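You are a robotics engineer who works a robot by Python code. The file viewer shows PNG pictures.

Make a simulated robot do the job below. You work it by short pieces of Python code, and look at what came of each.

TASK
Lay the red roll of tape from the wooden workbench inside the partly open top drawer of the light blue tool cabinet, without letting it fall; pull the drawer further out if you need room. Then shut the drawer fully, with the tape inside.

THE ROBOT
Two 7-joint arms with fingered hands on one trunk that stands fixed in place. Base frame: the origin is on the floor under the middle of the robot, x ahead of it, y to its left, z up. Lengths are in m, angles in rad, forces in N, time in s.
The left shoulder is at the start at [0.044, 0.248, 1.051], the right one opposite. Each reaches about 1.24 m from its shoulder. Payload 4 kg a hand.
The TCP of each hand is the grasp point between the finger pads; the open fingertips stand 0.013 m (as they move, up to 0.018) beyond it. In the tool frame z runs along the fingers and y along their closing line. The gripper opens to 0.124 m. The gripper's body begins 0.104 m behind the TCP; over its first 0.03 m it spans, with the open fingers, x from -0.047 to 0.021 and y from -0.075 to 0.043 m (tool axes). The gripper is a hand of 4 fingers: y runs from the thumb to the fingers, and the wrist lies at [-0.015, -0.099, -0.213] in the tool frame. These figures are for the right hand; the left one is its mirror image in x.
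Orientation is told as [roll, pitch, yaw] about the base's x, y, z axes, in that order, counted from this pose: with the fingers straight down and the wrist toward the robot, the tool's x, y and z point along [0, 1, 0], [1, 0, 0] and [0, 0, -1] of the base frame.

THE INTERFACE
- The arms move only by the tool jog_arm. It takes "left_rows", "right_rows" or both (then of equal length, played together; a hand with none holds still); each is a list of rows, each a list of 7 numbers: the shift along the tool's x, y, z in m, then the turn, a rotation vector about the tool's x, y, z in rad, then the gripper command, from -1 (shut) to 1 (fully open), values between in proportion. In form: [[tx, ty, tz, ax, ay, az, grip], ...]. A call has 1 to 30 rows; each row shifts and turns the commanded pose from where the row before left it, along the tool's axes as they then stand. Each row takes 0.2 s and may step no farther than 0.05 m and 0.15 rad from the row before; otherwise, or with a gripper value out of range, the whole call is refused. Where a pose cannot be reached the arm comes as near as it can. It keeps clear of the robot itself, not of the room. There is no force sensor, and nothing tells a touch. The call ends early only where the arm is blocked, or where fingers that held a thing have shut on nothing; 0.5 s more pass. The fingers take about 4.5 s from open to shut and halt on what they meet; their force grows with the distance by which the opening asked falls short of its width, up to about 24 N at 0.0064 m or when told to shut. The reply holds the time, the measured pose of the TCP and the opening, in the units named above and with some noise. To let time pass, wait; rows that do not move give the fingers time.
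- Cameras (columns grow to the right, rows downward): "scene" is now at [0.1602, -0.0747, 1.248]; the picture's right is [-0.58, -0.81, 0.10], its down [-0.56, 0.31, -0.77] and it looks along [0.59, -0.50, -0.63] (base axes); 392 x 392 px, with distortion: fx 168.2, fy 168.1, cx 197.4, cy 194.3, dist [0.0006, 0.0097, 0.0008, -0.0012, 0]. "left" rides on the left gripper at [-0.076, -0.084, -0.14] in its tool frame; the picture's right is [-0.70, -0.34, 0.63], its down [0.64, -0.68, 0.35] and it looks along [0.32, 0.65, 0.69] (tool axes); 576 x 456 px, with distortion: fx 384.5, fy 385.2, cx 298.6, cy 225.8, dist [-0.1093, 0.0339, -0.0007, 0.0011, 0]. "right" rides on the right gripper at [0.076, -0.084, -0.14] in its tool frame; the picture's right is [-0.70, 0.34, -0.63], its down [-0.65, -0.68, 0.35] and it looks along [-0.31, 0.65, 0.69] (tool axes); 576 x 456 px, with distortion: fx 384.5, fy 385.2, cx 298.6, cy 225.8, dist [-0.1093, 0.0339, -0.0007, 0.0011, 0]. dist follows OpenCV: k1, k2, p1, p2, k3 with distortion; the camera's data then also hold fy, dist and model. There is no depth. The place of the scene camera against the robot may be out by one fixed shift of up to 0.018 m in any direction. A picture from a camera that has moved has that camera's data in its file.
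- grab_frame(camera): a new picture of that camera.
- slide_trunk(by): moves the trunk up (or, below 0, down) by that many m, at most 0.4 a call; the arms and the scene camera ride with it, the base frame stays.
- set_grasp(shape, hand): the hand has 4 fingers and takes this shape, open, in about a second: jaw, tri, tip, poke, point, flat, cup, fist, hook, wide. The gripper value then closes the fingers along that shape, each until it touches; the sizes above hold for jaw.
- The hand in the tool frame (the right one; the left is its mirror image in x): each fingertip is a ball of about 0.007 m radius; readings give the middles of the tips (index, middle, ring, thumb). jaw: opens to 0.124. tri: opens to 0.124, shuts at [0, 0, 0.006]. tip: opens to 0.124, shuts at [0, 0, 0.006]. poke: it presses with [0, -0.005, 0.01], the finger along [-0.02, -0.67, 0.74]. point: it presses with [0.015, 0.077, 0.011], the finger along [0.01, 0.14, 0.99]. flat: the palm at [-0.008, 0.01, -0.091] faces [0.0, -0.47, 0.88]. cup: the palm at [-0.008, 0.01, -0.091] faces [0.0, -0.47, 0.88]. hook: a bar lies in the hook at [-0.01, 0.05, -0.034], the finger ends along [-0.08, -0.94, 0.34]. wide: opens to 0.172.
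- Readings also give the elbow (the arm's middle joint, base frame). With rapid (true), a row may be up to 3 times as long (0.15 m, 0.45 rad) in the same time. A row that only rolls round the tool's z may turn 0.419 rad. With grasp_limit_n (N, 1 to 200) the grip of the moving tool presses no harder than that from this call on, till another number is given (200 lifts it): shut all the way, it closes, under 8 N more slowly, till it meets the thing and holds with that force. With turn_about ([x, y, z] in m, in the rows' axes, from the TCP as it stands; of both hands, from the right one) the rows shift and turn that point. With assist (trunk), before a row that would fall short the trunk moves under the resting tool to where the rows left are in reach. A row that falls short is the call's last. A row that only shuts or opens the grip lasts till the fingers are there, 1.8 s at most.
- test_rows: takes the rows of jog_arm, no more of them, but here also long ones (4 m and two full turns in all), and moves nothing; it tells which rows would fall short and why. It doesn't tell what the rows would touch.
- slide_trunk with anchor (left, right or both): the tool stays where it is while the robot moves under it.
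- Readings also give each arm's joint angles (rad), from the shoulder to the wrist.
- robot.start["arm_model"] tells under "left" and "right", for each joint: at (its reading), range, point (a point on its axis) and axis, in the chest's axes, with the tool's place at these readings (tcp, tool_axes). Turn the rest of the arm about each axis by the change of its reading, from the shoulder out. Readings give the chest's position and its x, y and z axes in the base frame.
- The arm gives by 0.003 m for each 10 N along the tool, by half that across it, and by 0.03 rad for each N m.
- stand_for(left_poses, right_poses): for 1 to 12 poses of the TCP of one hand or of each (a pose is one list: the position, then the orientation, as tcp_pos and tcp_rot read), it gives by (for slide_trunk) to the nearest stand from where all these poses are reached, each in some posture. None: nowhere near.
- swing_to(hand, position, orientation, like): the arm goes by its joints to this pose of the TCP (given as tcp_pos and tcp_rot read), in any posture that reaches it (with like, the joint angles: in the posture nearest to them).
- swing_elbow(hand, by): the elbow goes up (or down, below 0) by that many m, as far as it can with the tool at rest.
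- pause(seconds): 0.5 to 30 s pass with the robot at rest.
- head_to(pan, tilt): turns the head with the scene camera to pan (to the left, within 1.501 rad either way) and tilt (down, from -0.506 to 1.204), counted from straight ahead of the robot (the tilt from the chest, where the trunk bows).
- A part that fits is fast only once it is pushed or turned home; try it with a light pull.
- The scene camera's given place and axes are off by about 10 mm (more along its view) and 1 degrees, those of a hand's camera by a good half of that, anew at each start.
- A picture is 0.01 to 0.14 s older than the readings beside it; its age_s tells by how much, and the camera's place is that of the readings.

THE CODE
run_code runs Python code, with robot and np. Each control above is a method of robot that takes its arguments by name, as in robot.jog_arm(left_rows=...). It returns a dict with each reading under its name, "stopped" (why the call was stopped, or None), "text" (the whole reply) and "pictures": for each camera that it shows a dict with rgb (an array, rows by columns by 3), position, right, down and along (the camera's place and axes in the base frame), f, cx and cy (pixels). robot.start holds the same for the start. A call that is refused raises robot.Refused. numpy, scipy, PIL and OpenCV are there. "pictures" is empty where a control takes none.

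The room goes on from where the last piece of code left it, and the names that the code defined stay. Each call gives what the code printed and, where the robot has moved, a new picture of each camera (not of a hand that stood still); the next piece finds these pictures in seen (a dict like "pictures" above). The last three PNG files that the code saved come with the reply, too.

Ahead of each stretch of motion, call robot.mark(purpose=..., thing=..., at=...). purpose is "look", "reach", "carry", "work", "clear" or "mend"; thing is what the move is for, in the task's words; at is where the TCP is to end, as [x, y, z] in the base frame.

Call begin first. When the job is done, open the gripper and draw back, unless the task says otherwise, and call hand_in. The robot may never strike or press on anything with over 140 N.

Request:
begin()

```text
The code runs in /workdir/runs/start0.
t: 0.0
left_tcp_pos: [0.8763, -0.0227, 1.1311]
left_tcp_rot: [0.001, 0.002, 0.001]
left_width: 0.1236
left_shape: jaw
left_fingertips: [[-0.0077, 0.0692, 0.0053], [0.0091, 0.0693, 0.0051], [0.0258, 0.0701, -0.0004], [0.0, -0.0691, 0.0008]]
left_joint angles: [1.66, 0.143, -0.775, 1.356, 0.674, -1.892, 0.752]
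left_elbow: [0.5625, 0.2967, 1.0345]
right_tcp_pos: [0.4706, -0.6067, 1.1407]
right_tcp_rot: [0.0, 0.003, 0.001]
right_width: 0.1237
right_shape: jaw
right_fingertips: [[0.0077, 0.0696, 0.0055], [-0.0088, 0.0681, 0.0054], [-0.0256, 0.0705, 0.0002], [-0.0001, -0.0688, 0.001]]
right_joint angles: [0.349, 1.419, 0.674, 2.061, 1.543, -1.815, 0.401]
right_elbow: [0.083, -0.764, 0.9997]
trunk travel left (down, up): [-0.215, 0.263]
chest position: [0.0097, -0.0039, 1.0553]
chest axes: [[0.9855, 0.0011, -0.1699], [-0.0004, 1.0, 0.0041], [0.1699, -0.004, 0.9855]]
head pan, tilt: [-0.63, 0.546]
at 0 s; pictures: scene, right, left
```

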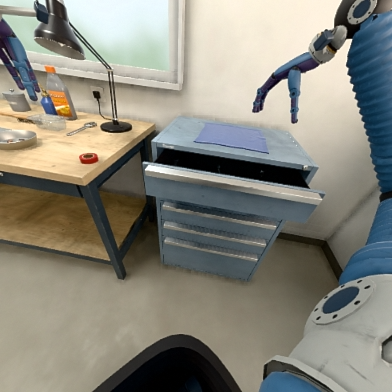

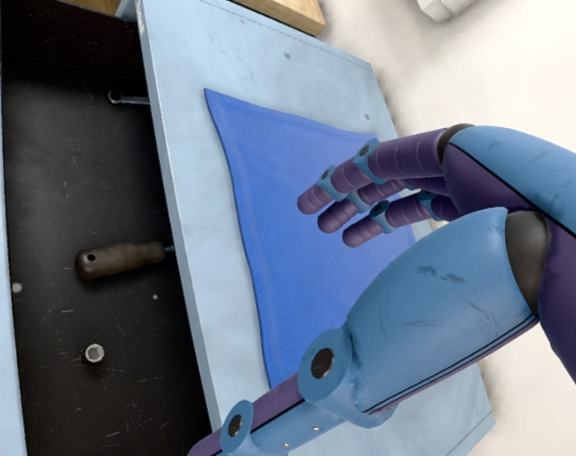

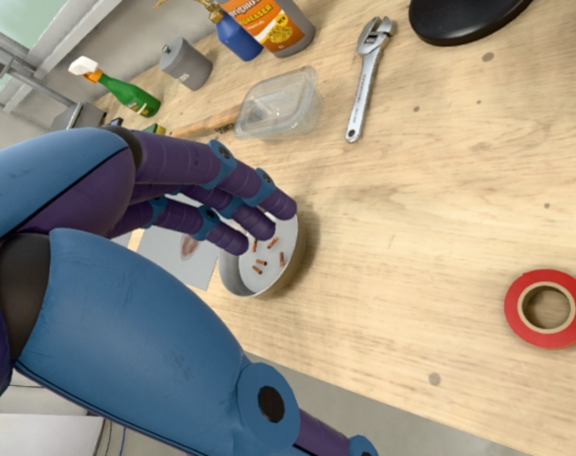

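```python
import numpy as np, cv2
from PIL import Image
S=robot.start
for k,v in S.items():
    if k not in('pictures','text'): print(k,v)
for c,p in S['pictures'].items():
    print(c,{k:(v if k!='rgb' else v.shape) for k,v in p.items()})
    Image.fromarray(p['rgb']).resize((p['rgb'].shape[1]*(3 if c=='scene' else 2),p['rgb'].shape[0]*(3 if c=='scene' else 2)),Image.LANCZOS).save(f's0_{c}.png')
```

```text
stopped None
t 0.0
left_tcp_pos [0.8763, -0.0227, 1.1311]
left_tcp_rot [0.001, 0.002, 0.001]
left_width 0.1236
left_shape jaw
left_fingertips [[-0.0077, 0.0692, 0.0053], [0.0091, 0.0693, 0.0051], [0.0258, 0.0701, -0.0004], [0.0, -0.0691, 0.0008]]
left_joint angles [1.66, 0.143, -0.775, 1.356, 0.674, -1.892, 0.752]
left_elbow [0.5625, 0.2967, 1.0345]
right_tcp_pos [0.4706, -0.6067, 1.1407]
right_tcp_rot [0.0, 0.003, 0.001]
right_width 0.1237
right_shape jaw
right_fingertips [[0.0077, 0.0696, 0.0055], [-0.0088, 0.0681, 0.0054], [-0.0256, 0.0705, 0.0002], [-0.0001, -0.0688, 0.001]]
right_joint angles [0.349, 1.419, 0.674, 2.061, 1.543, -1.815, 0.401]
right_elbow [0.083, -0.764, 0.9997]
trunk travel left (down, up) [-0.215, 0.263]
chest position [0.0097, -0.0039, 1.0553]
chest axes [[0.9855, 0.0011, -0.1699], [-0.0004, 1.0, 0.0041], [0.1699, -0.004, 0.9855]]
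head pan, tilt [-0.63, 0.546]
arm_model {'left': {'at': [1.65963, 0.14277, -0.7751, 1.35595, 0.6737, -1.89176, 0.75259], 'range': [[-1.15192, 2.96706], [-0.40143, 2.56563], [-2.56563, 2.56563], [0.03491, 2.51327], [-2.86234, 2.86234], [-2.00713, 2.00713], [-3.00197, 3.00197]], 'point': [[0.0347, 0.1671, 0.0007], [0.0347, 0.2524, 0.0003], [0.1885, 0.2745, 0.0147], [0.5484, 0.301, 0.0746], [0.6204, 0.2125, 0.1838], [0.6991, 0.0024, 0.4209], [0.7394, 0.0021, 0.3834]], 'axis': [[-0.0007, -1.0, 0.0041], [-0.0935, 0.0041, 0.9956], [-0.9856, -0.1419, -0.092], [0.1661, -0.71, -0.6844], [-0.2412, 0.6437, -0.7263], [-0.4667, -0.7331, -0.4948], [-0.7314, 0.0053, 0.6819]], 'slides': [False, False, False, False, False, False, False], 'tcp': [0.8337, -0.014, 0.2282], 'tool_axes': [[0.0008, 1.0, -0.007], [0.9848, 0.0005, 0.1737], [0.1737, -0.007, -0.9848]]}, 'right': {'at': [0.34941, 1.41878, 0.67352, 2.06054, 1.54235, -1.81444, 0.40108], 'range': [[-1.15192, 2.96706], [-0.40143, 2.56563], [-2.56563, 2.56563], [0.03491, 2.51327], [-2.86234, 2.86234], [-2.00713, 2.00713], [-3.00197, 3.00197]], 'point': [[0.0345, -0.1584, 0.002], [0.0344, -0.2437, 0.0024], [0.0425, -0.398, -0.0192], [0.0803, -0.7614, -0.0383], [0.1575, -0.7358, 0.097], [0.2991, -0.6102, 0.363], [0.3393, -0.6106, 0.3255]], 'axis': [[-0.0007, -1.0, 0.0041], [-0.9379, -0.0008, -0.347], [0.0518, -0.9891, -0.1379], [-0.8532, -0.1156, 0.5086], [0.4336, 0.3846, 0.8149], [0.2655, -0.9187, 0.2924], [0.7311, -0.0059, -0.6823]], 'slides': [False, False, False, False, False, False, False], 'tcp': [0.4336, -0.5968, 0.1701], 'tool_axes': [[0.001, 1.0, -0.0076], [0.9849, 0.0003, 0.1732], [0.1732, -0.0077, -0.9849]]}}
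scene {'position': array([ 0.1602, -0.0747,  1.248 ]), 'right': array([-0.5806, -0.8084,  0.0968]), 'down': array([-0.5593,  0.3096, -0.769 ]), 'along': array([ 0.5917, -0.5006, -0.6319]), 'f': 168.2, 'cx': 197.4, 'cy': 194.3, 'fy': 168.1, 'dist': array([ 0.0006,  0.0097,  0.0008, -0.0012,  0.    ]), 'model': 'radial', 'age_s': 0.07, 'rgb': (392, 392, 3)}
right {'position': array([ 0.3871, -0.5303,  1.2796]), 'right': array([ 0.3393, -0.6951,  0.6337]), 'down': array([-0.6812, -0.6462, -0.3439]), 'along': array([ 0.6486, -0.315 , -0.6928]), 'f': 384.5, 'cx': 298.6, 'cy': 225.8, 'fy': 385.2, 'dist': array([-0.1093,  0.0339, -0.0007,  0.0011,  0.    ]), 'model': 'radial', 'age_s': 0.093, 'rgb': (456, 576, 3)}
left {'position': array([ 0.7923, -0.0994,  1.2714]), 'right': array([-0.3365, -0.6966, -0.6336]), 'down': array([-0.6831,  0.6437, -0.3449]), 'along': array([ 0.6482,  0.3168, -0.6925]), 'f': 384.5, 'cx': 298.6, 'cy': 225.8, 'fy': 385.2, 'dist': array([-0.1093,  0.0339, -0.0007,  0.0011,  0.    ]), 'model': 'radial', 'age_s': 0.096, 'rgb': (456, 576, 3)}
at 0 s; pictures: s0_scene.png, s0_right.png, s0_left.png
```

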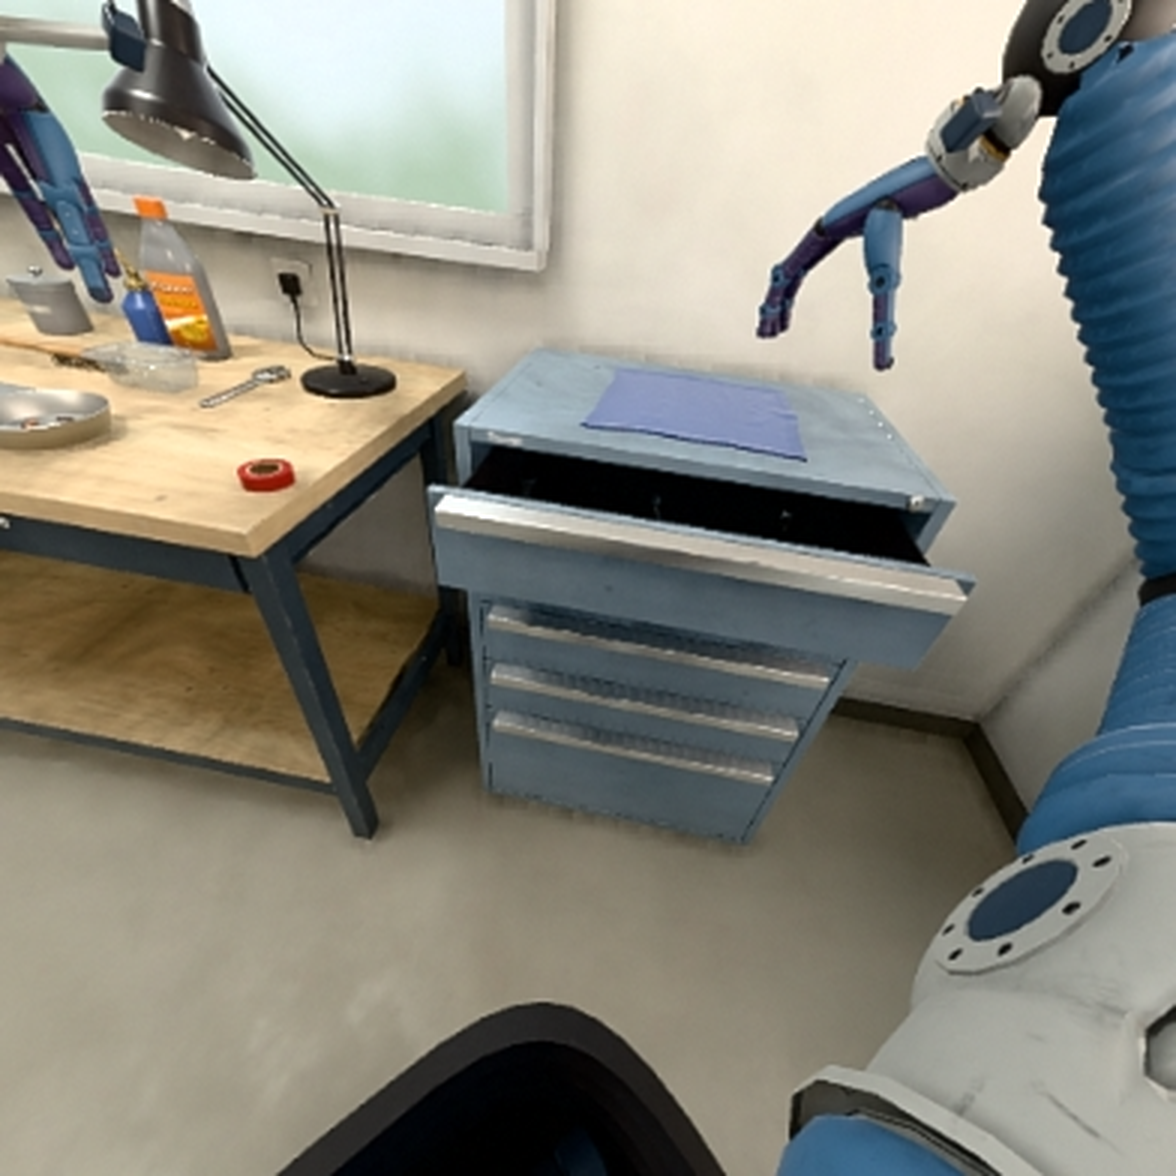

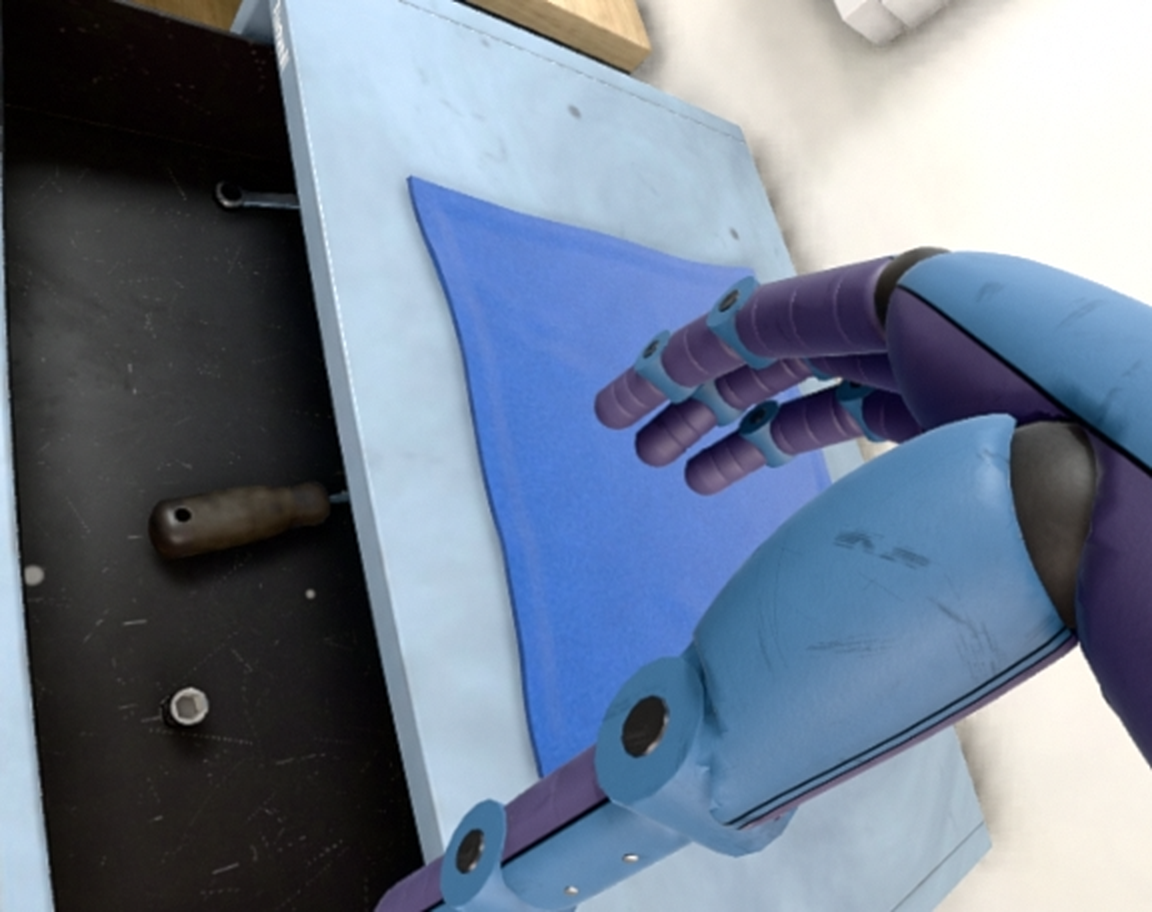

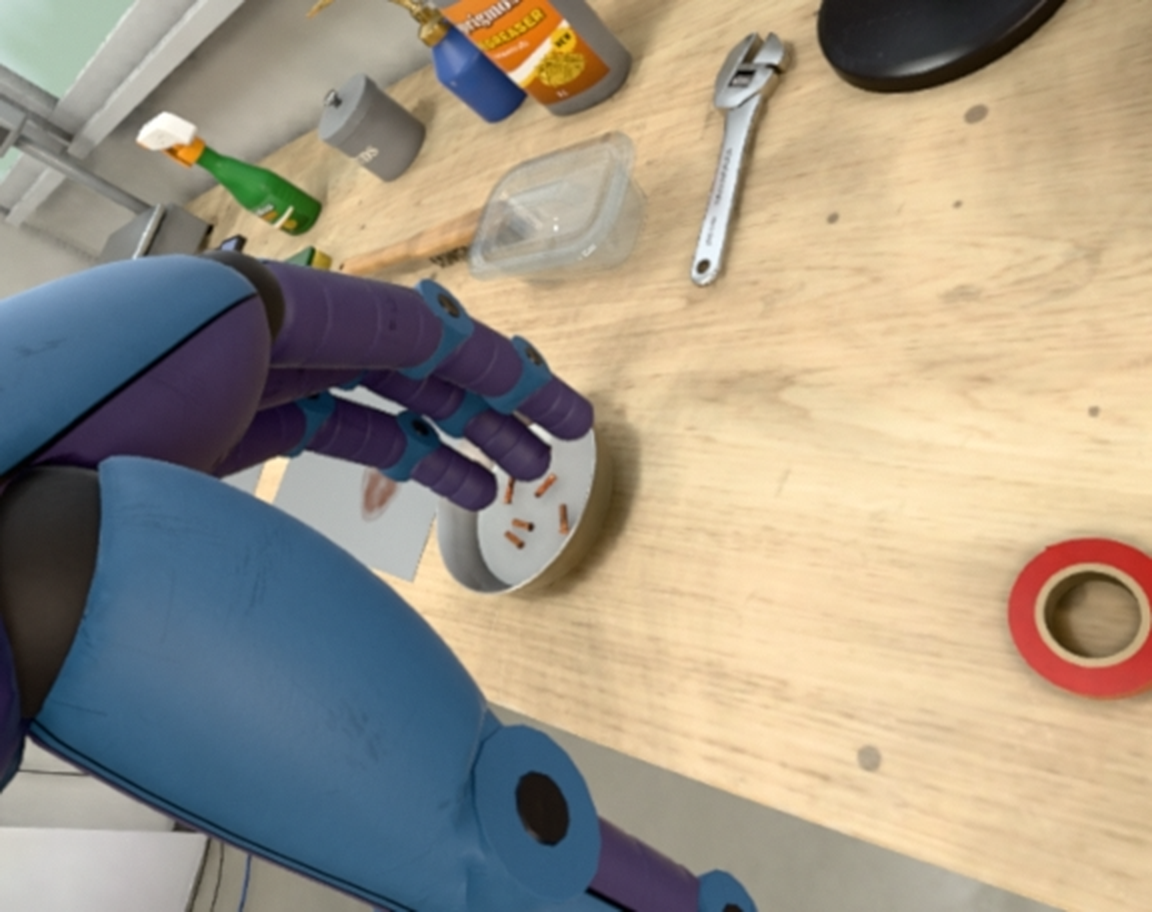

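```python
from scipy.spatial.transform import Rotation as Rot
def Kd(p): return np.array([[p['f'],0,p['cx']],[0,p.get('fy',p['f']),p['cy']],[0,0,1.]]), np.array(p['dist'],float)
def Rc(p):
    M=np.stack([p['right'],p['down'],p['along']],1); u,s,vt=np.linalg.svd(M); return u@vt
def ray(p,uv):
    K,d=Kd(p)
    n=cv2.undistortPointsIter(np.array([[uv]],float),K,d,None,None,(3,100,1e-9))[0,0]
    v=Rc(p)@np.array([n[0],n[1],1]); return np.array(p['position'],float),v/np.linalg.norm(v)
def proj(p,X):
    K,d=Kd(p); X=np.atleast_2d(np.array(X,float)); Y=(X-p['position'])@Rc(p)
    return cv2.projectPoints(Y,np.zeros(3),np.zeros(3),K,d)[0].reshape(-1,2)
def tri(*obs):
    A=np.zeros((3,3));b=np.zeros(3);rs=[]
    for p,uv in obs:
        o,v=ray(p,uv);M=np.eye(3)-np.outer(v,v);A+=M;b+=M@o;rs.append((o,M))
    X=np.linalg.solve(A,b)
    return X.round(4),[round(float(np.linalg.norm(M@(X-o))),4) for o,M in rs]
def onz(p,uv,z):
    o,v=ray(p,uv);return (o+v*(z-o[2])/v[2]).round(4)
def crop(p,box,s,name,gain=1.0,gamma=1.0):
    x0,y0,x1,y1=box
    a=p['rgb'][y0:y1,x0:x1].astype(float)/255
    a=(np.clip(a*gain,0,1)**gamma*255).astype(np.uint8)
    im=cv2.resize(a,None,fx=s,fy=s,interpolation=cv2.INTER_CUBIC)
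    st=10 if s>=5 else 20
    for x in range((x0//st+1)*st,x1,st):
        X=int((x-x0+.5)*s);cv2.line(im,(X,0),(X,8),(255,255,0),1);cv2.putText(im,str(x),(X-12,20),0,.35,(255,0,255),1)
    for y in range((y0//st+1)*st,y1,st):
        Y=int((y-y0+.5)*s);cv2.line(im,(0,Y),(8,Y),(255,255,0),1);cv2.putText(im,str(y),(10,Y+4),0,.35,(255,0,255),1)
    Image.fromarray(im).save(name)
P0=S['pictures'];sc,L,Rr=P0['scene'],P0['left'],P0['right']
print('tape',tri((sc,(88.3,155.8)),(L,(546.5,307.5))))
print('wrench hole',tri((sc,(68.5,133.8)),(L,(352,132.5))))
print('spot',tri((sc,(53.3,165.3)),(L,(434,379))))
print('cloth corner',tri((sc,(193.5,141)),(Rr,(204.5,88.5))))
print('cab back left',tri((sc,(178.5,116)),(Rr,(370,62.5))))
print('cab back right',tri((sc,(288.5,131)),(Rr,(495,423))))
print('bench back right top',tri((sc,(155,123.5)),(Rr,(325,24))))
crop(sc,(130,100,335,240),6,'a.png');crop(sc,(0,90,170,200),7,'b.png');crop(Rr,(0,0,288,456),3,'c.png',gamma=.5)
```

```text
tape (array([ 0.8734, -0.1046,  0.9101]), [0.0022, 0.0022])
wrench hole (array([ 1.2261, -0.068 ,  0.8769]), [0.0038, 0.0038])
spot (array([0.8787, 0.0111, 0.8956]), [0.0053, 0.0053])
cloth corner (array([ 0.7277, -0.4921,  0.9694]), [0.0043, 0.0043])
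cab back left (array([ 1.13  , -0.6561,  0.9571]), [0.0097, 0.0097])
cab back right (array([ 0.6733, -1.1784,  0.9446]), [0.0027, 0.0027])
bench back right top (array([ 1.2403, -0.5453,  0.8892]), [0.0099, 0.0099])
at 0 s; pictures: a.png, b.png, c.png
```

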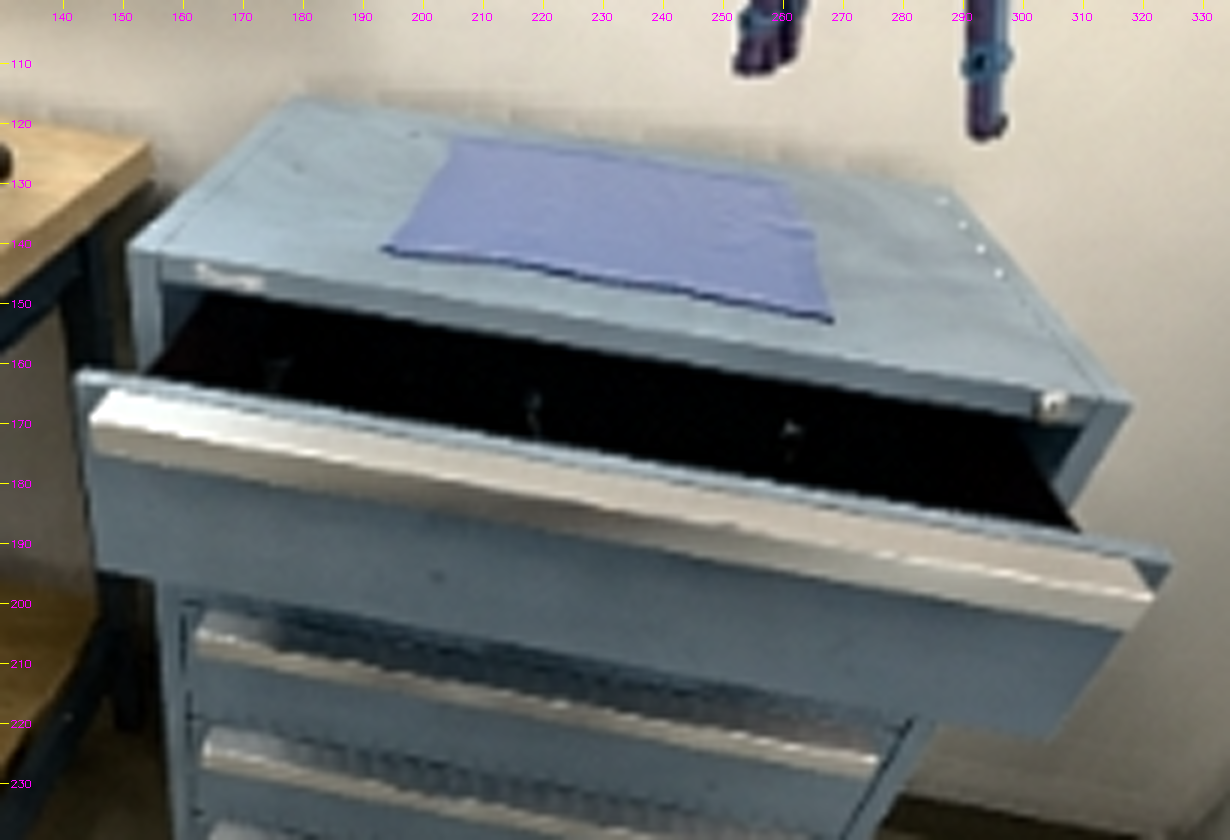

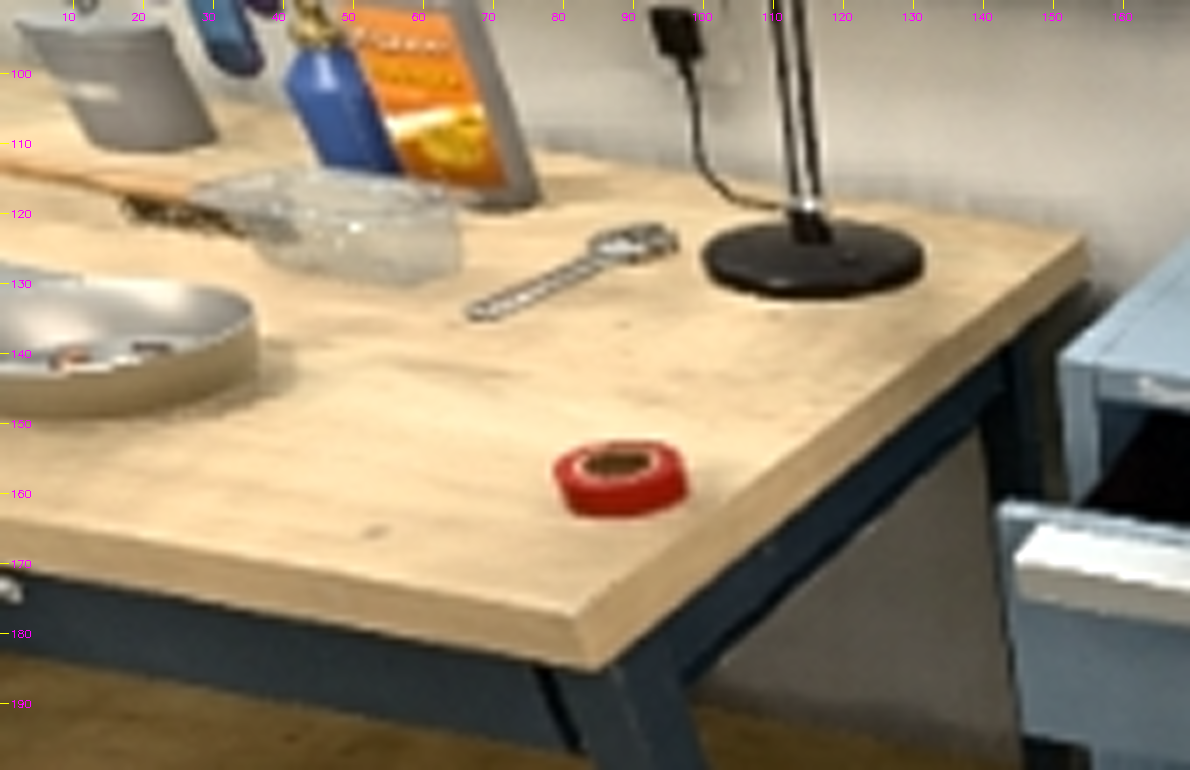

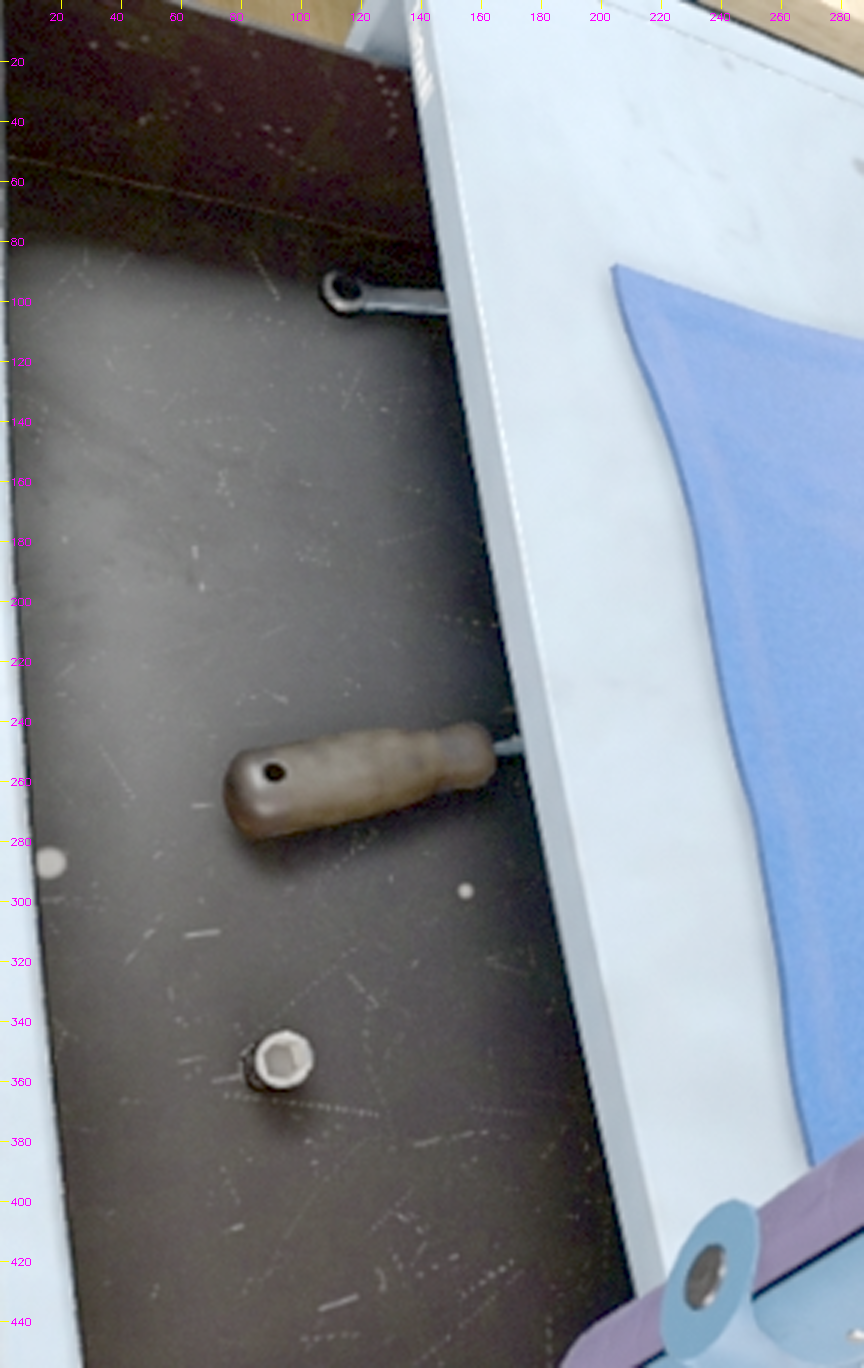

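```python
R0=np.array([[0,1,0],[1,0,0],[0,0,-1.]]).T
def Rtool(rpy): return Rot.from_euler('xyz',rpy).as_matrix()@R0
def rpy_of(R): return Rot.from_matrix(R@R0.T).as_euler('xyz')
for h in('left','right'):
    R=Rtool(S[h+'_tcp_rot']);T=np.array(S[h+'_fingertips'])@R.T+S[h+'_tcp_pos']
    print(h,'scene',proj(sc,T).round(1).tolist(),'own',proj(P0[h],T).round(1).tolist())
for z in(0.95,0.96,0.97):
    print('z',z)
    FL=onz(sc,(151,140.5),z);FR=onz(sc,(318.5,166.5),z);BL=onz(sc,(178.5,115.7),z);BR=onz(sc,(288.5,130.8),z)
    print(FL,FR,BL,BR,np.linalg.norm(FL-FR),np.linalg.norm(BL-BR),np.linalg.norm(FL-BL),np.linalg.norm(FR-BR))
    ang=lambda v:np.degrees(np.arctan2(v[1],v[0])).round(1)
    print(ang(FL-FR),ang(BL-BR),ang(BL-FL),ang(BR-FR))
    a=onz(Rr,(142,0),z);b=onz(Rr,(223,410),z);c=onz(Rr,(370,62.5),z);d=onz(Rr,(495,423),z);e=onz(Rr,(228,0),z)
    print('R front edge',a,b,ang(a-b),'back',c,d,ang(c-d),np.linalg.norm(c-d),'side',ang(c-e))
for z in(0.91,0.92,0.93,0.94):
    a=onz(sc,(142.3,161.5),z);b=onz(sc,(325,193),z);print('drawer front top',a,b,np.linalg.norm(a-b),ang(a-b))
    a=onz(Rr,(1,100),z);b=onz(Rr,(26.5,450),z);print('   R inner edge',a,b,ang(a-b))
print('floor', onz(sc,(162,264),0),onz(sc,(249,281),0),onz(sc,(122,279),0))
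print('bench corner',onz(sc,(82.5,177.5),0.89),onz(sc,(0,163.5),0.89),onz(sc,(155,123.5),0.89))
print('wrench ring',tri((sc,(176,162)),(Rr,(114,96))))
crop(sc,(235,0,392,135),7,'a.png');crop(sc,(140,180,300,295),7,'b.png');crop(L,(476,250,576,370),8,'c.png')
```

```text
left scene [[30.9, 85.2], [23.2, 84.8], [13.9, 82.1], [26.5, 92.9]] own [[285.9, 208.6], [266.2, 227.1], [240.8, 241.0], [385.0, 470.7]]
right scene [[255.2, 107.7], [258.7, 107.5], [261.7, 105.4], [295.8, 118.0]] own [[312.5, 208.0], [331.1, 228.3], [357.1, 240.7], [213.7, 471.7]]
z 0.95
[ 0.8325 -0.347   0.95  ] [ 0.3428 -0.8516  0.95  ] [ 1.1269 -0.6587  0.95  ] [ 0.6643 -1.1644  0.95  ] 0.7031552104620999 0.6853694259302789 0.42875196792551284 0.44856001828072023
45.9 47.5 -46.6 -44.2
R front edge [ 0.7913 -0.3628  0.95  ] [ 0.4682 -0.6941  0.95  ] 45.7 back [ 1.1713 -0.6601  0.95  ] [ 0.671  -1.1666  0.95  ] 45.4 0.7119286059711325 side -45.7
z 0.96
[ 0.81   -0.3379  0.96  ] [ 0.3366 -0.8255  0.96  ] [ 1.0944 -0.6391  0.96  ] [ 0.6474 -1.1279  0.96  ] 0.6796037963401912 0.6623703193833491 0.41425209715824013 0.4336385591711142
45.8 47.6 -46.6 -44.2
R front edge [ 0.779  -0.3679  0.96  ] [ 0.4658 -0.6891  0.96  ] 45.7 back [ 1.1475 -0.6562  0.96  ] [ 0.6624 -1.1473  0.96  ] 45.4 0.6902906779031569 side -45.7
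z 0.97
[ 0.7874 -0.3288  0.97  ] [ 0.3305 -0.7995  0.97  ] [ 1.062  -0.6195  0.97  ] [ 0.6305 -1.0913  0.97  ] 0.6559848321417195 0.6393649114551094 0.3998895472502377 0.418505961725756
45.9 47.6 -46.6 -44.2
R front edge [ 0.7668 -0.3729  0.97  ] [ 0.4633 -0.6842  0.97  ] 45.7 back [ 1.1237 -0.6522  0.97  ] [ 0.6537 -1.128   0.97  ] 45.4 0.6687941686348647 side -45.7
drawer front top [ 0.7465 -0.2699  0.91  ] [ 0.2558 -0.7577  0.91  ] 0.691907024100782 44.8
   R inner edge [ 0.5904 -0.366   0.91  ] [ 0.3759 -0.5803  0.91  ] 45.0
drawer front top [ 0.7291 -0.2641  0.92  ] [ 0.253  -0.7375  0.92  ] 0.6714006032168872 44.8
   R inner edge [ 0.5849 -0.3704  0.92  ] [ 0.3762 -0.579   0.92  ] 45.0
drawer front top [ 0.7118 -0.2583  0.93  ] [ 0.2501 -0.7173  0.93  ] 0.6510360128287835 44.8
   R inner edge [ 0.5794 -0.3749  0.93  ] [ 0.3765 -0.5776  0.93  ] 45.0
drawer front top [ 0.6944 -0.2525  0.94  ] [ 0.2473 -0.6971  0.94  ] 0.6305295948645075 44.8
   R inner edge [ 0.5739 -0.3793  0.94  ] [ 0.3768 -0.5763  0.94  ] 45.0
floor [ 0.7803 -0.3356  0.    ] [ 0.3175 -0.8115  0.    ] [ 0.831  -0.0569  0.    ]
bench corner [ 0.7612 -0.0643  0.89  ] [0.9655 0.1454 0.89  ] [ 1.2084 -0.5351  0.89  ]
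wrench ring (array([ 0.7173, -0.4105,  0.8819]), [0.0078, 0.0078])
at 0 s; pictures: a.png, b.png, c.png
```

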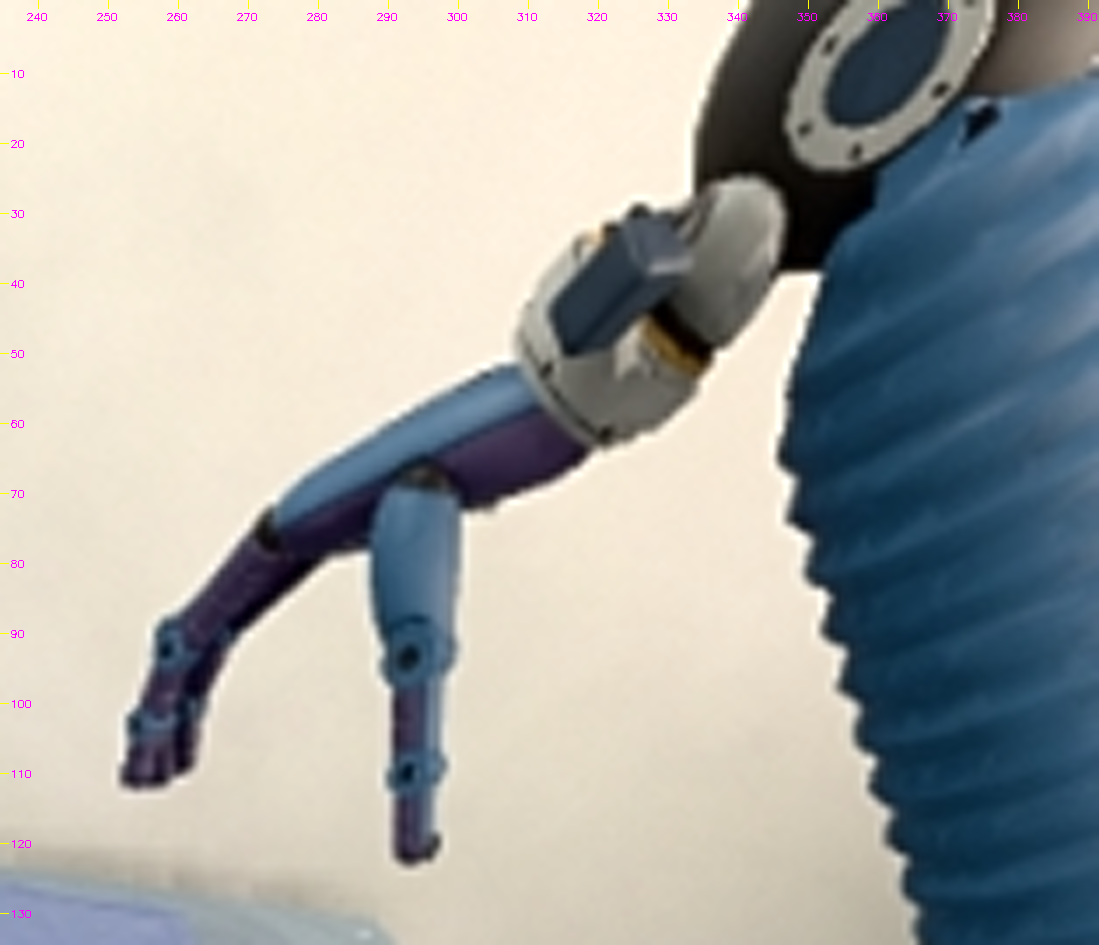

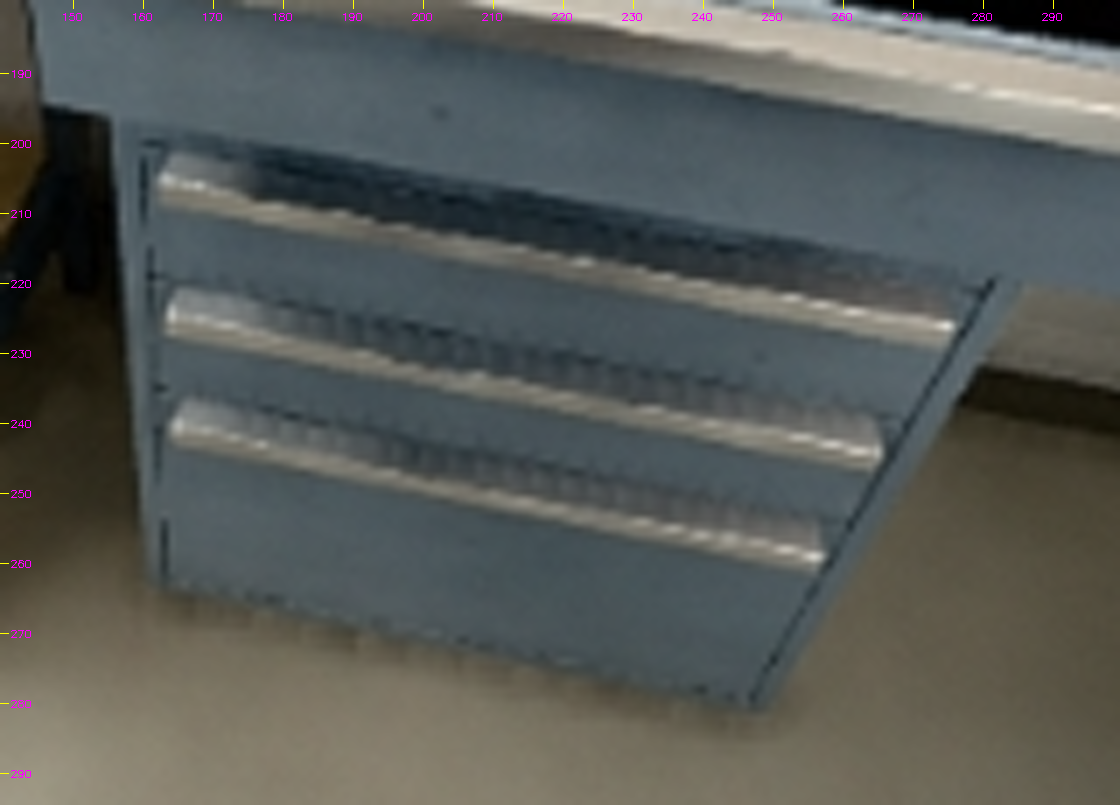

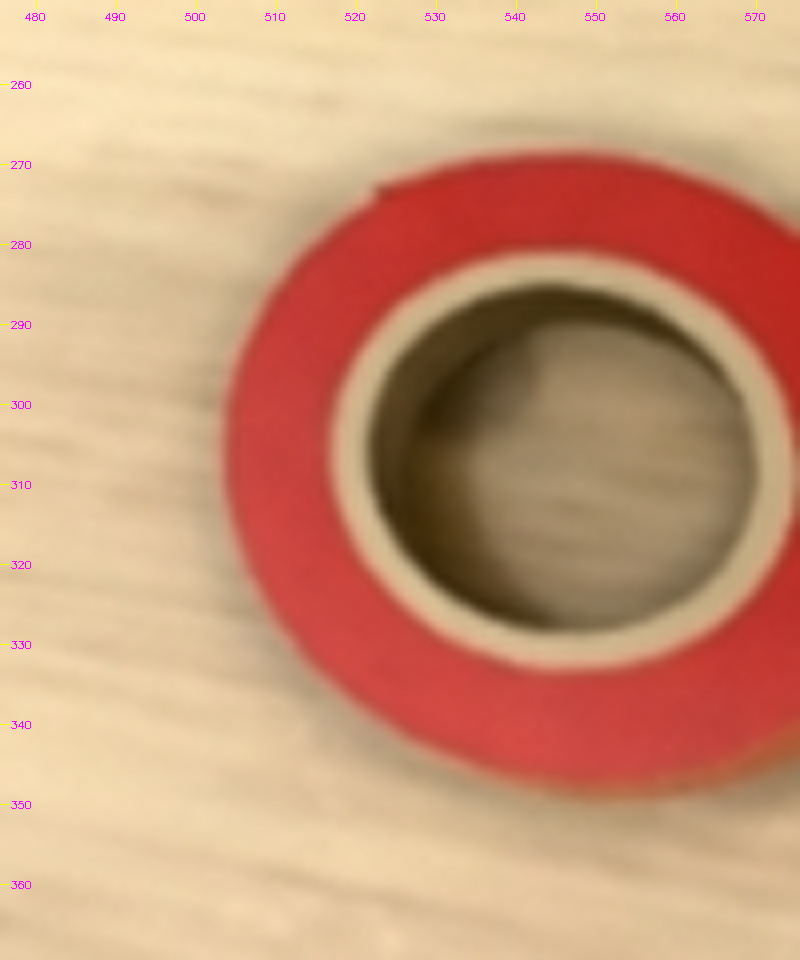

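```python
th=np.radians(45.3);U=np.array([np.cos(th),np.sin(th),0]);N=np.array([np.sin(th),-np.cos(th),0]);Z=np.array([0,0,1.])
def cab(X): X=np.array(X);return np.array([X@N,X@U,X[2]]).round(4)
def base(a,b,z): return a*N+b*U+z*Z
def onpl(p,uv,n,d):
    o,v=ray(p,uv);return o+v*(d-o@n)/(v@n)
print('cams',cab(sc['position']),cab(Rr['position']),cab(L['position']))
print('R: left outer',cab(onz(Rr,(228,0),.96)),cab(onz(Rr,(370,62.5),.96)),'seam',cab(onz(Rr,(200,0),.96)))
for b in(0.295,0.305,0.315):
    print(b,'wall top',cab(onpl(Rr,(62,0),U,b)),cab(onpl(Rr,(137,23),U,b)),'junction',cab(onpl(Rr,(3,52),U,b)),cab(onpl(Rr,(140,78.5),U,b)))
    print('   scene wall top',cab(onpl(sc,(154.5,161.5),U,b-.01)),cab(onpl(sc,(164.5,148),U,b-.01)))
for a in(0.655,0.665):
    print('front panel',[cab(onpl(sc,uv,N,a)) for uv in[(142.3,163),(146,194.5),(325,194),(305,222.5)]])
print('lower seams',[cab(onpl(sc,uv,N,.8125)) for uv in[(160,200),(161,219),(162,235),(163,263),(281,219.5),(156.5,146.5),(156.5,142)]])
for z in(.77,.8,.83):
    print(z,'ring',cab(onz(Rr,(114,96),z)),'handle',cab(onz(Rr,(75,263),z+.015)),cab(onz(Rr,(165,250),z+.015)),'socket',cab(onz(Rr,(88,358),z)),'glints',[cab(onz(sc,uv,z+.01)).tolist() for uv in[(176,162),(218.5,166),(218.5,171),(261,171)]])
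# tape circle
def fitcirc(P):
    A=np.c_[2*P[:,:2],np.ones(len(P))];s=np.linalg.lstsq(A,(P[:,:2]**2).sum(1),rcond=None)[0];return s[:2].round(4),np.sqrt(s[2]+s[0]**2+s[1]**2).round(4)
print(fitcirc(np.array([onz(L,uv,.91) for uv in[(503.5,305),(509,286),(530,270.5),(546,268.5),(565,272.5),(508,325),(520,338),(535,345.5),(552,348)]])))
print(fitcirc(np.array([onz(L,uv,.91) for uv in[(521.5,305),(545,285),(570.5,308),(547,328.5)]])))
print('tape side',[onpl(sc,uv,np.array([1,0,0]),0.8734-.034) for uv in[(88.5,158.5),(89,163.5)]])
print('R cam in scene',proj(sc,Rr['position']))
crop(sc,(140,135,320,200),7,'a.png',gamma=.4)
```

```text
cams [0.1664 0.0596 1.248 ] [ 0.6482 -0.1047  1.2796] [0.6331 0.4866 1.2714]
R: left outer [0.9447 0.3463 0.96  ] [1.2772 0.3407 0.96  ] seam [0.8956 0.3238 0.96  ]
0.295 wall top [0.7363 0.295  0.9183] [0.8227 0.295  0.917 ] junction [0.6883 0.295  0.8128] [0.8627 0.295  0.8154]
   scene wall top [0.7243 0.285  0.9167] [0.851  0.285  0.9184]
0.305 wall top [0.7385 0.305  0.9093] [0.8271 0.305  0.9079] junction [0.6893 0.305  0.8011] [0.8681 0.305  0.8038]
   scene wall top [0.749 0.295 0.902] [0.8814 0.295  0.9038]
0.315 wall top [0.7407 0.315  0.9002] [0.8314 0.315  0.8989] junction [0.6903 0.315  0.7894] [0.8734 0.315  0.7922]
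   scene wall top [0.7738 0.305  0.8873] [0.9117 0.305  0.8891]
front panel [array([0.655 , 0.3016, 0.9439]), array([0.655 , 0.3025, 0.8013]), array([ 0.655 , -0.3152,  0.9431]), array([ 0.655 , -0.3197,  0.8045])]
front panel [array([0.665 , 0.3066, 0.9377]), array([0.665 , 0.3075, 0.7922]), array([ 0.665 , -0.3228,  0.9369]), array([ 0.665 , -0.3275,  0.7954])]
lower seams [array([0.8125, 0.3054, 0.636 ]), array([0.8125, 0.306 , 0.4854]), array([0.8125, 0.3055, 0.332 ]), array([ 0.8125,  0.3103, -0.0248]), array([ 0.8125, -0.3278,  0.6524]), array([0.8125, 0.307 , 0.9378]), array([0.8125, 0.3058, 0.9577])]
0.77 ring [0.8368 0.2896 0.77  ] handle [0.7541 0.0255 0.785 ] [0.8713 0.0337 0.785 ] socket [ 0.7574 -0.0868  0.77  ] glints [[0.9877, 0.2658, 0.78], [1.0219, 0.0272, 0.78], [0.967, 0.024, 0.78], [1.0452, -0.2161, 0.78]]
0.8 ring [0.8257 0.2664 0.8   ] handle [0.7477 0.0177 0.815 ] [0.8577 0.0253 0.815 ] socket [ 0.7509 -0.0878  0.8   ] glints [[0.935, 0.2525, 0.81], [0.967, 0.0294, 0.81], [0.9156, 0.0262, 0.81], [0.9889, -0.1984, 0.81]]
0.83 ring [0.8146 0.2432 0.83  ] handle [0.7413 0.0098 0.845 ] [0.8442 0.0169 0.845 ] socket [ 0.7446 -0.0889  0.83  ] glints [[0.8824, 0.2393, 0.84], [0.9121, 0.0314, 0.84], [0.8642, 0.0286, 0.84], [0.9325, -0.1807, 0.84]]
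(array([ 0.8746, -0.1018]), np.float64(0.0328))
(array([ 0.8748, -0.1022]), np.float64(0.0181))
tape side [array([ 0.8394    , -0.10307019,  0.91566721]), array([ 0.8394    , -0.09919445,  0.89564971])]
R cam in scene [[316.30794333  49.23148528]]
at 0 s; pictures: a.png
```

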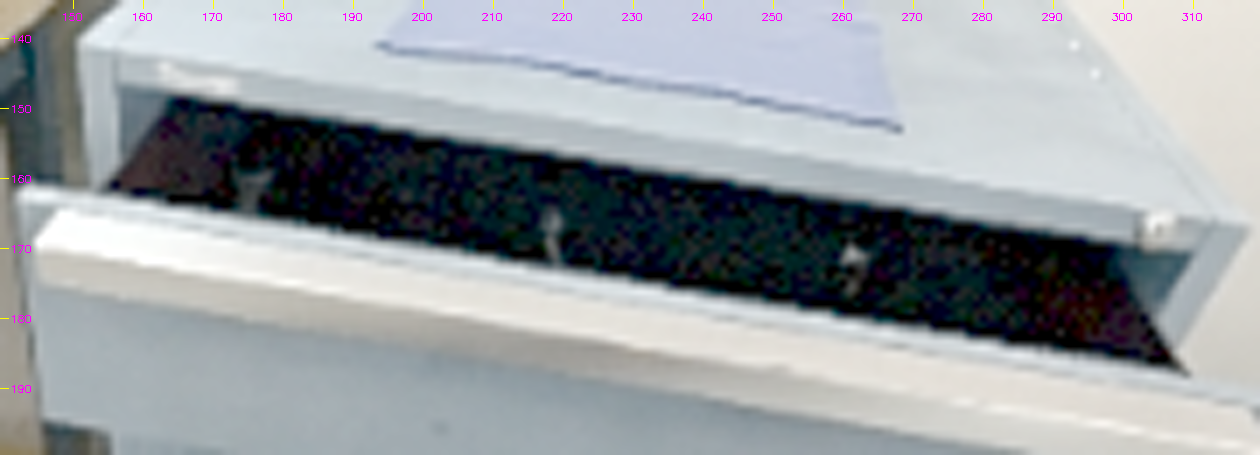

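```python
o,v1=ray(sc,(34,38));_,v2=ray(sc,(84.5,57.5));an=np.arccos(v1@v2);vm=(v1+v2)/np.linalg.norm(v1+v2)
print('lamp base',onz(sc,(116,126),.905),cab(onz(sc,(116,126),.905)),np.linalg.norm(onz(sc,(100,126),.9)-onz(sc,(132,126.5),.9)))
for D in(.12,.14,.16,.18): print(D,(o+vm*D/2/np.tan(an/2)).round(3),cab(o+vm*D/2/np.tan(an/2)))
def rows_to(p0,Ra,p1,Rb,grip,step=.04,astep=.12,n=None,g0=None):
    p0=np.array(p0,float);p1=np.array(p1,float);rv=Rot.from_matrix(Ra.T@Rb).as_rotvec()
    if n is None:n=max(1,int(np.ceil(max(np.linalg.norm(p1-p0)/step,np.linalg.norm(rv)/astep))))
    rows=[];R=Ra.copy()
    for i in range(n):
        g=grip if g0 is None else g0+(grip-g0)*(i+1)/n
        rows.append([*map(float,R.T@(p1-p0)/n),*map(float,rv/n),float(g)]);R=R@Rot.from_rotvec(rv/n).as_matrix()
    return rows
Ry=lambda d:Rtool([0,0,np.radians(d)])
p=np.array(S['left_tcp_pos']);R=Rtool(S['left_tcp_rot'])
r=rows_to(p,R,[.8746,-.102,.91],Ry(-70),1,n=6)+rows_to([.8746,-.102,.91],Ry(-70),[.85,-.14,1.02],Ry(-80),1,n=3)+rows_to([.85,-.14,1.02],Ry(-80),base(.738,.15,1.02),Ry(-134.7),1,n=6)+rows_to(base(.738,.15,1.02),Ry(-134.7),base(.738,.15,.82),Ry(-134.7),1,n=4)
t=robot.test_rows(left_rows=r);print(t)
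print(robot.stand_for(left_poses=[[.8746,-.102,.91,0,0,-1.22],[*base(.738,.15,.82),0,0,-2.35],[*base(.738,.15,1.02),0,0,-2.35]])['text'])
```

```text
lamp base [ 1.1881 -0.2957  0.905 ] [1.0525 0.6255 0.905 ] 0.16438546164427073
0.12 [ 0.999 -0.143  1.218] [0.8104 0.6014 1.2183]
0.14 [ 1.139 -0.154  1.213] [0.9177 0.6918 1.2134]
0.16 [ 1.279 -0.165  1.208] [1.0251 0.7821 1.2084]
0.18 [ 1.419 -0.176  1.203] [1.1324 0.8724 1.2035]
{'stopped': None, 'text': 'every row is in reach\nleft fingertips at the last pose, as now bent (base frame): [[0.574, -0.455, 0.818], [0.586, -0.467, 0.818], [0.598, -0.48, 0.823], [0.677, -0.363, 0.822]]', 'every row is in reach': '', 'left fingertips at the last pose, as now bent (base frame)': [[0.574, -0.455, 0.818], [0.586, -0.467, 0.818], [0.598, -0.48, 0.823], [0.677, -0.363, 0.822]], 'pictures': {}}
by: -0.1
at 0 s; pictures: scene
```

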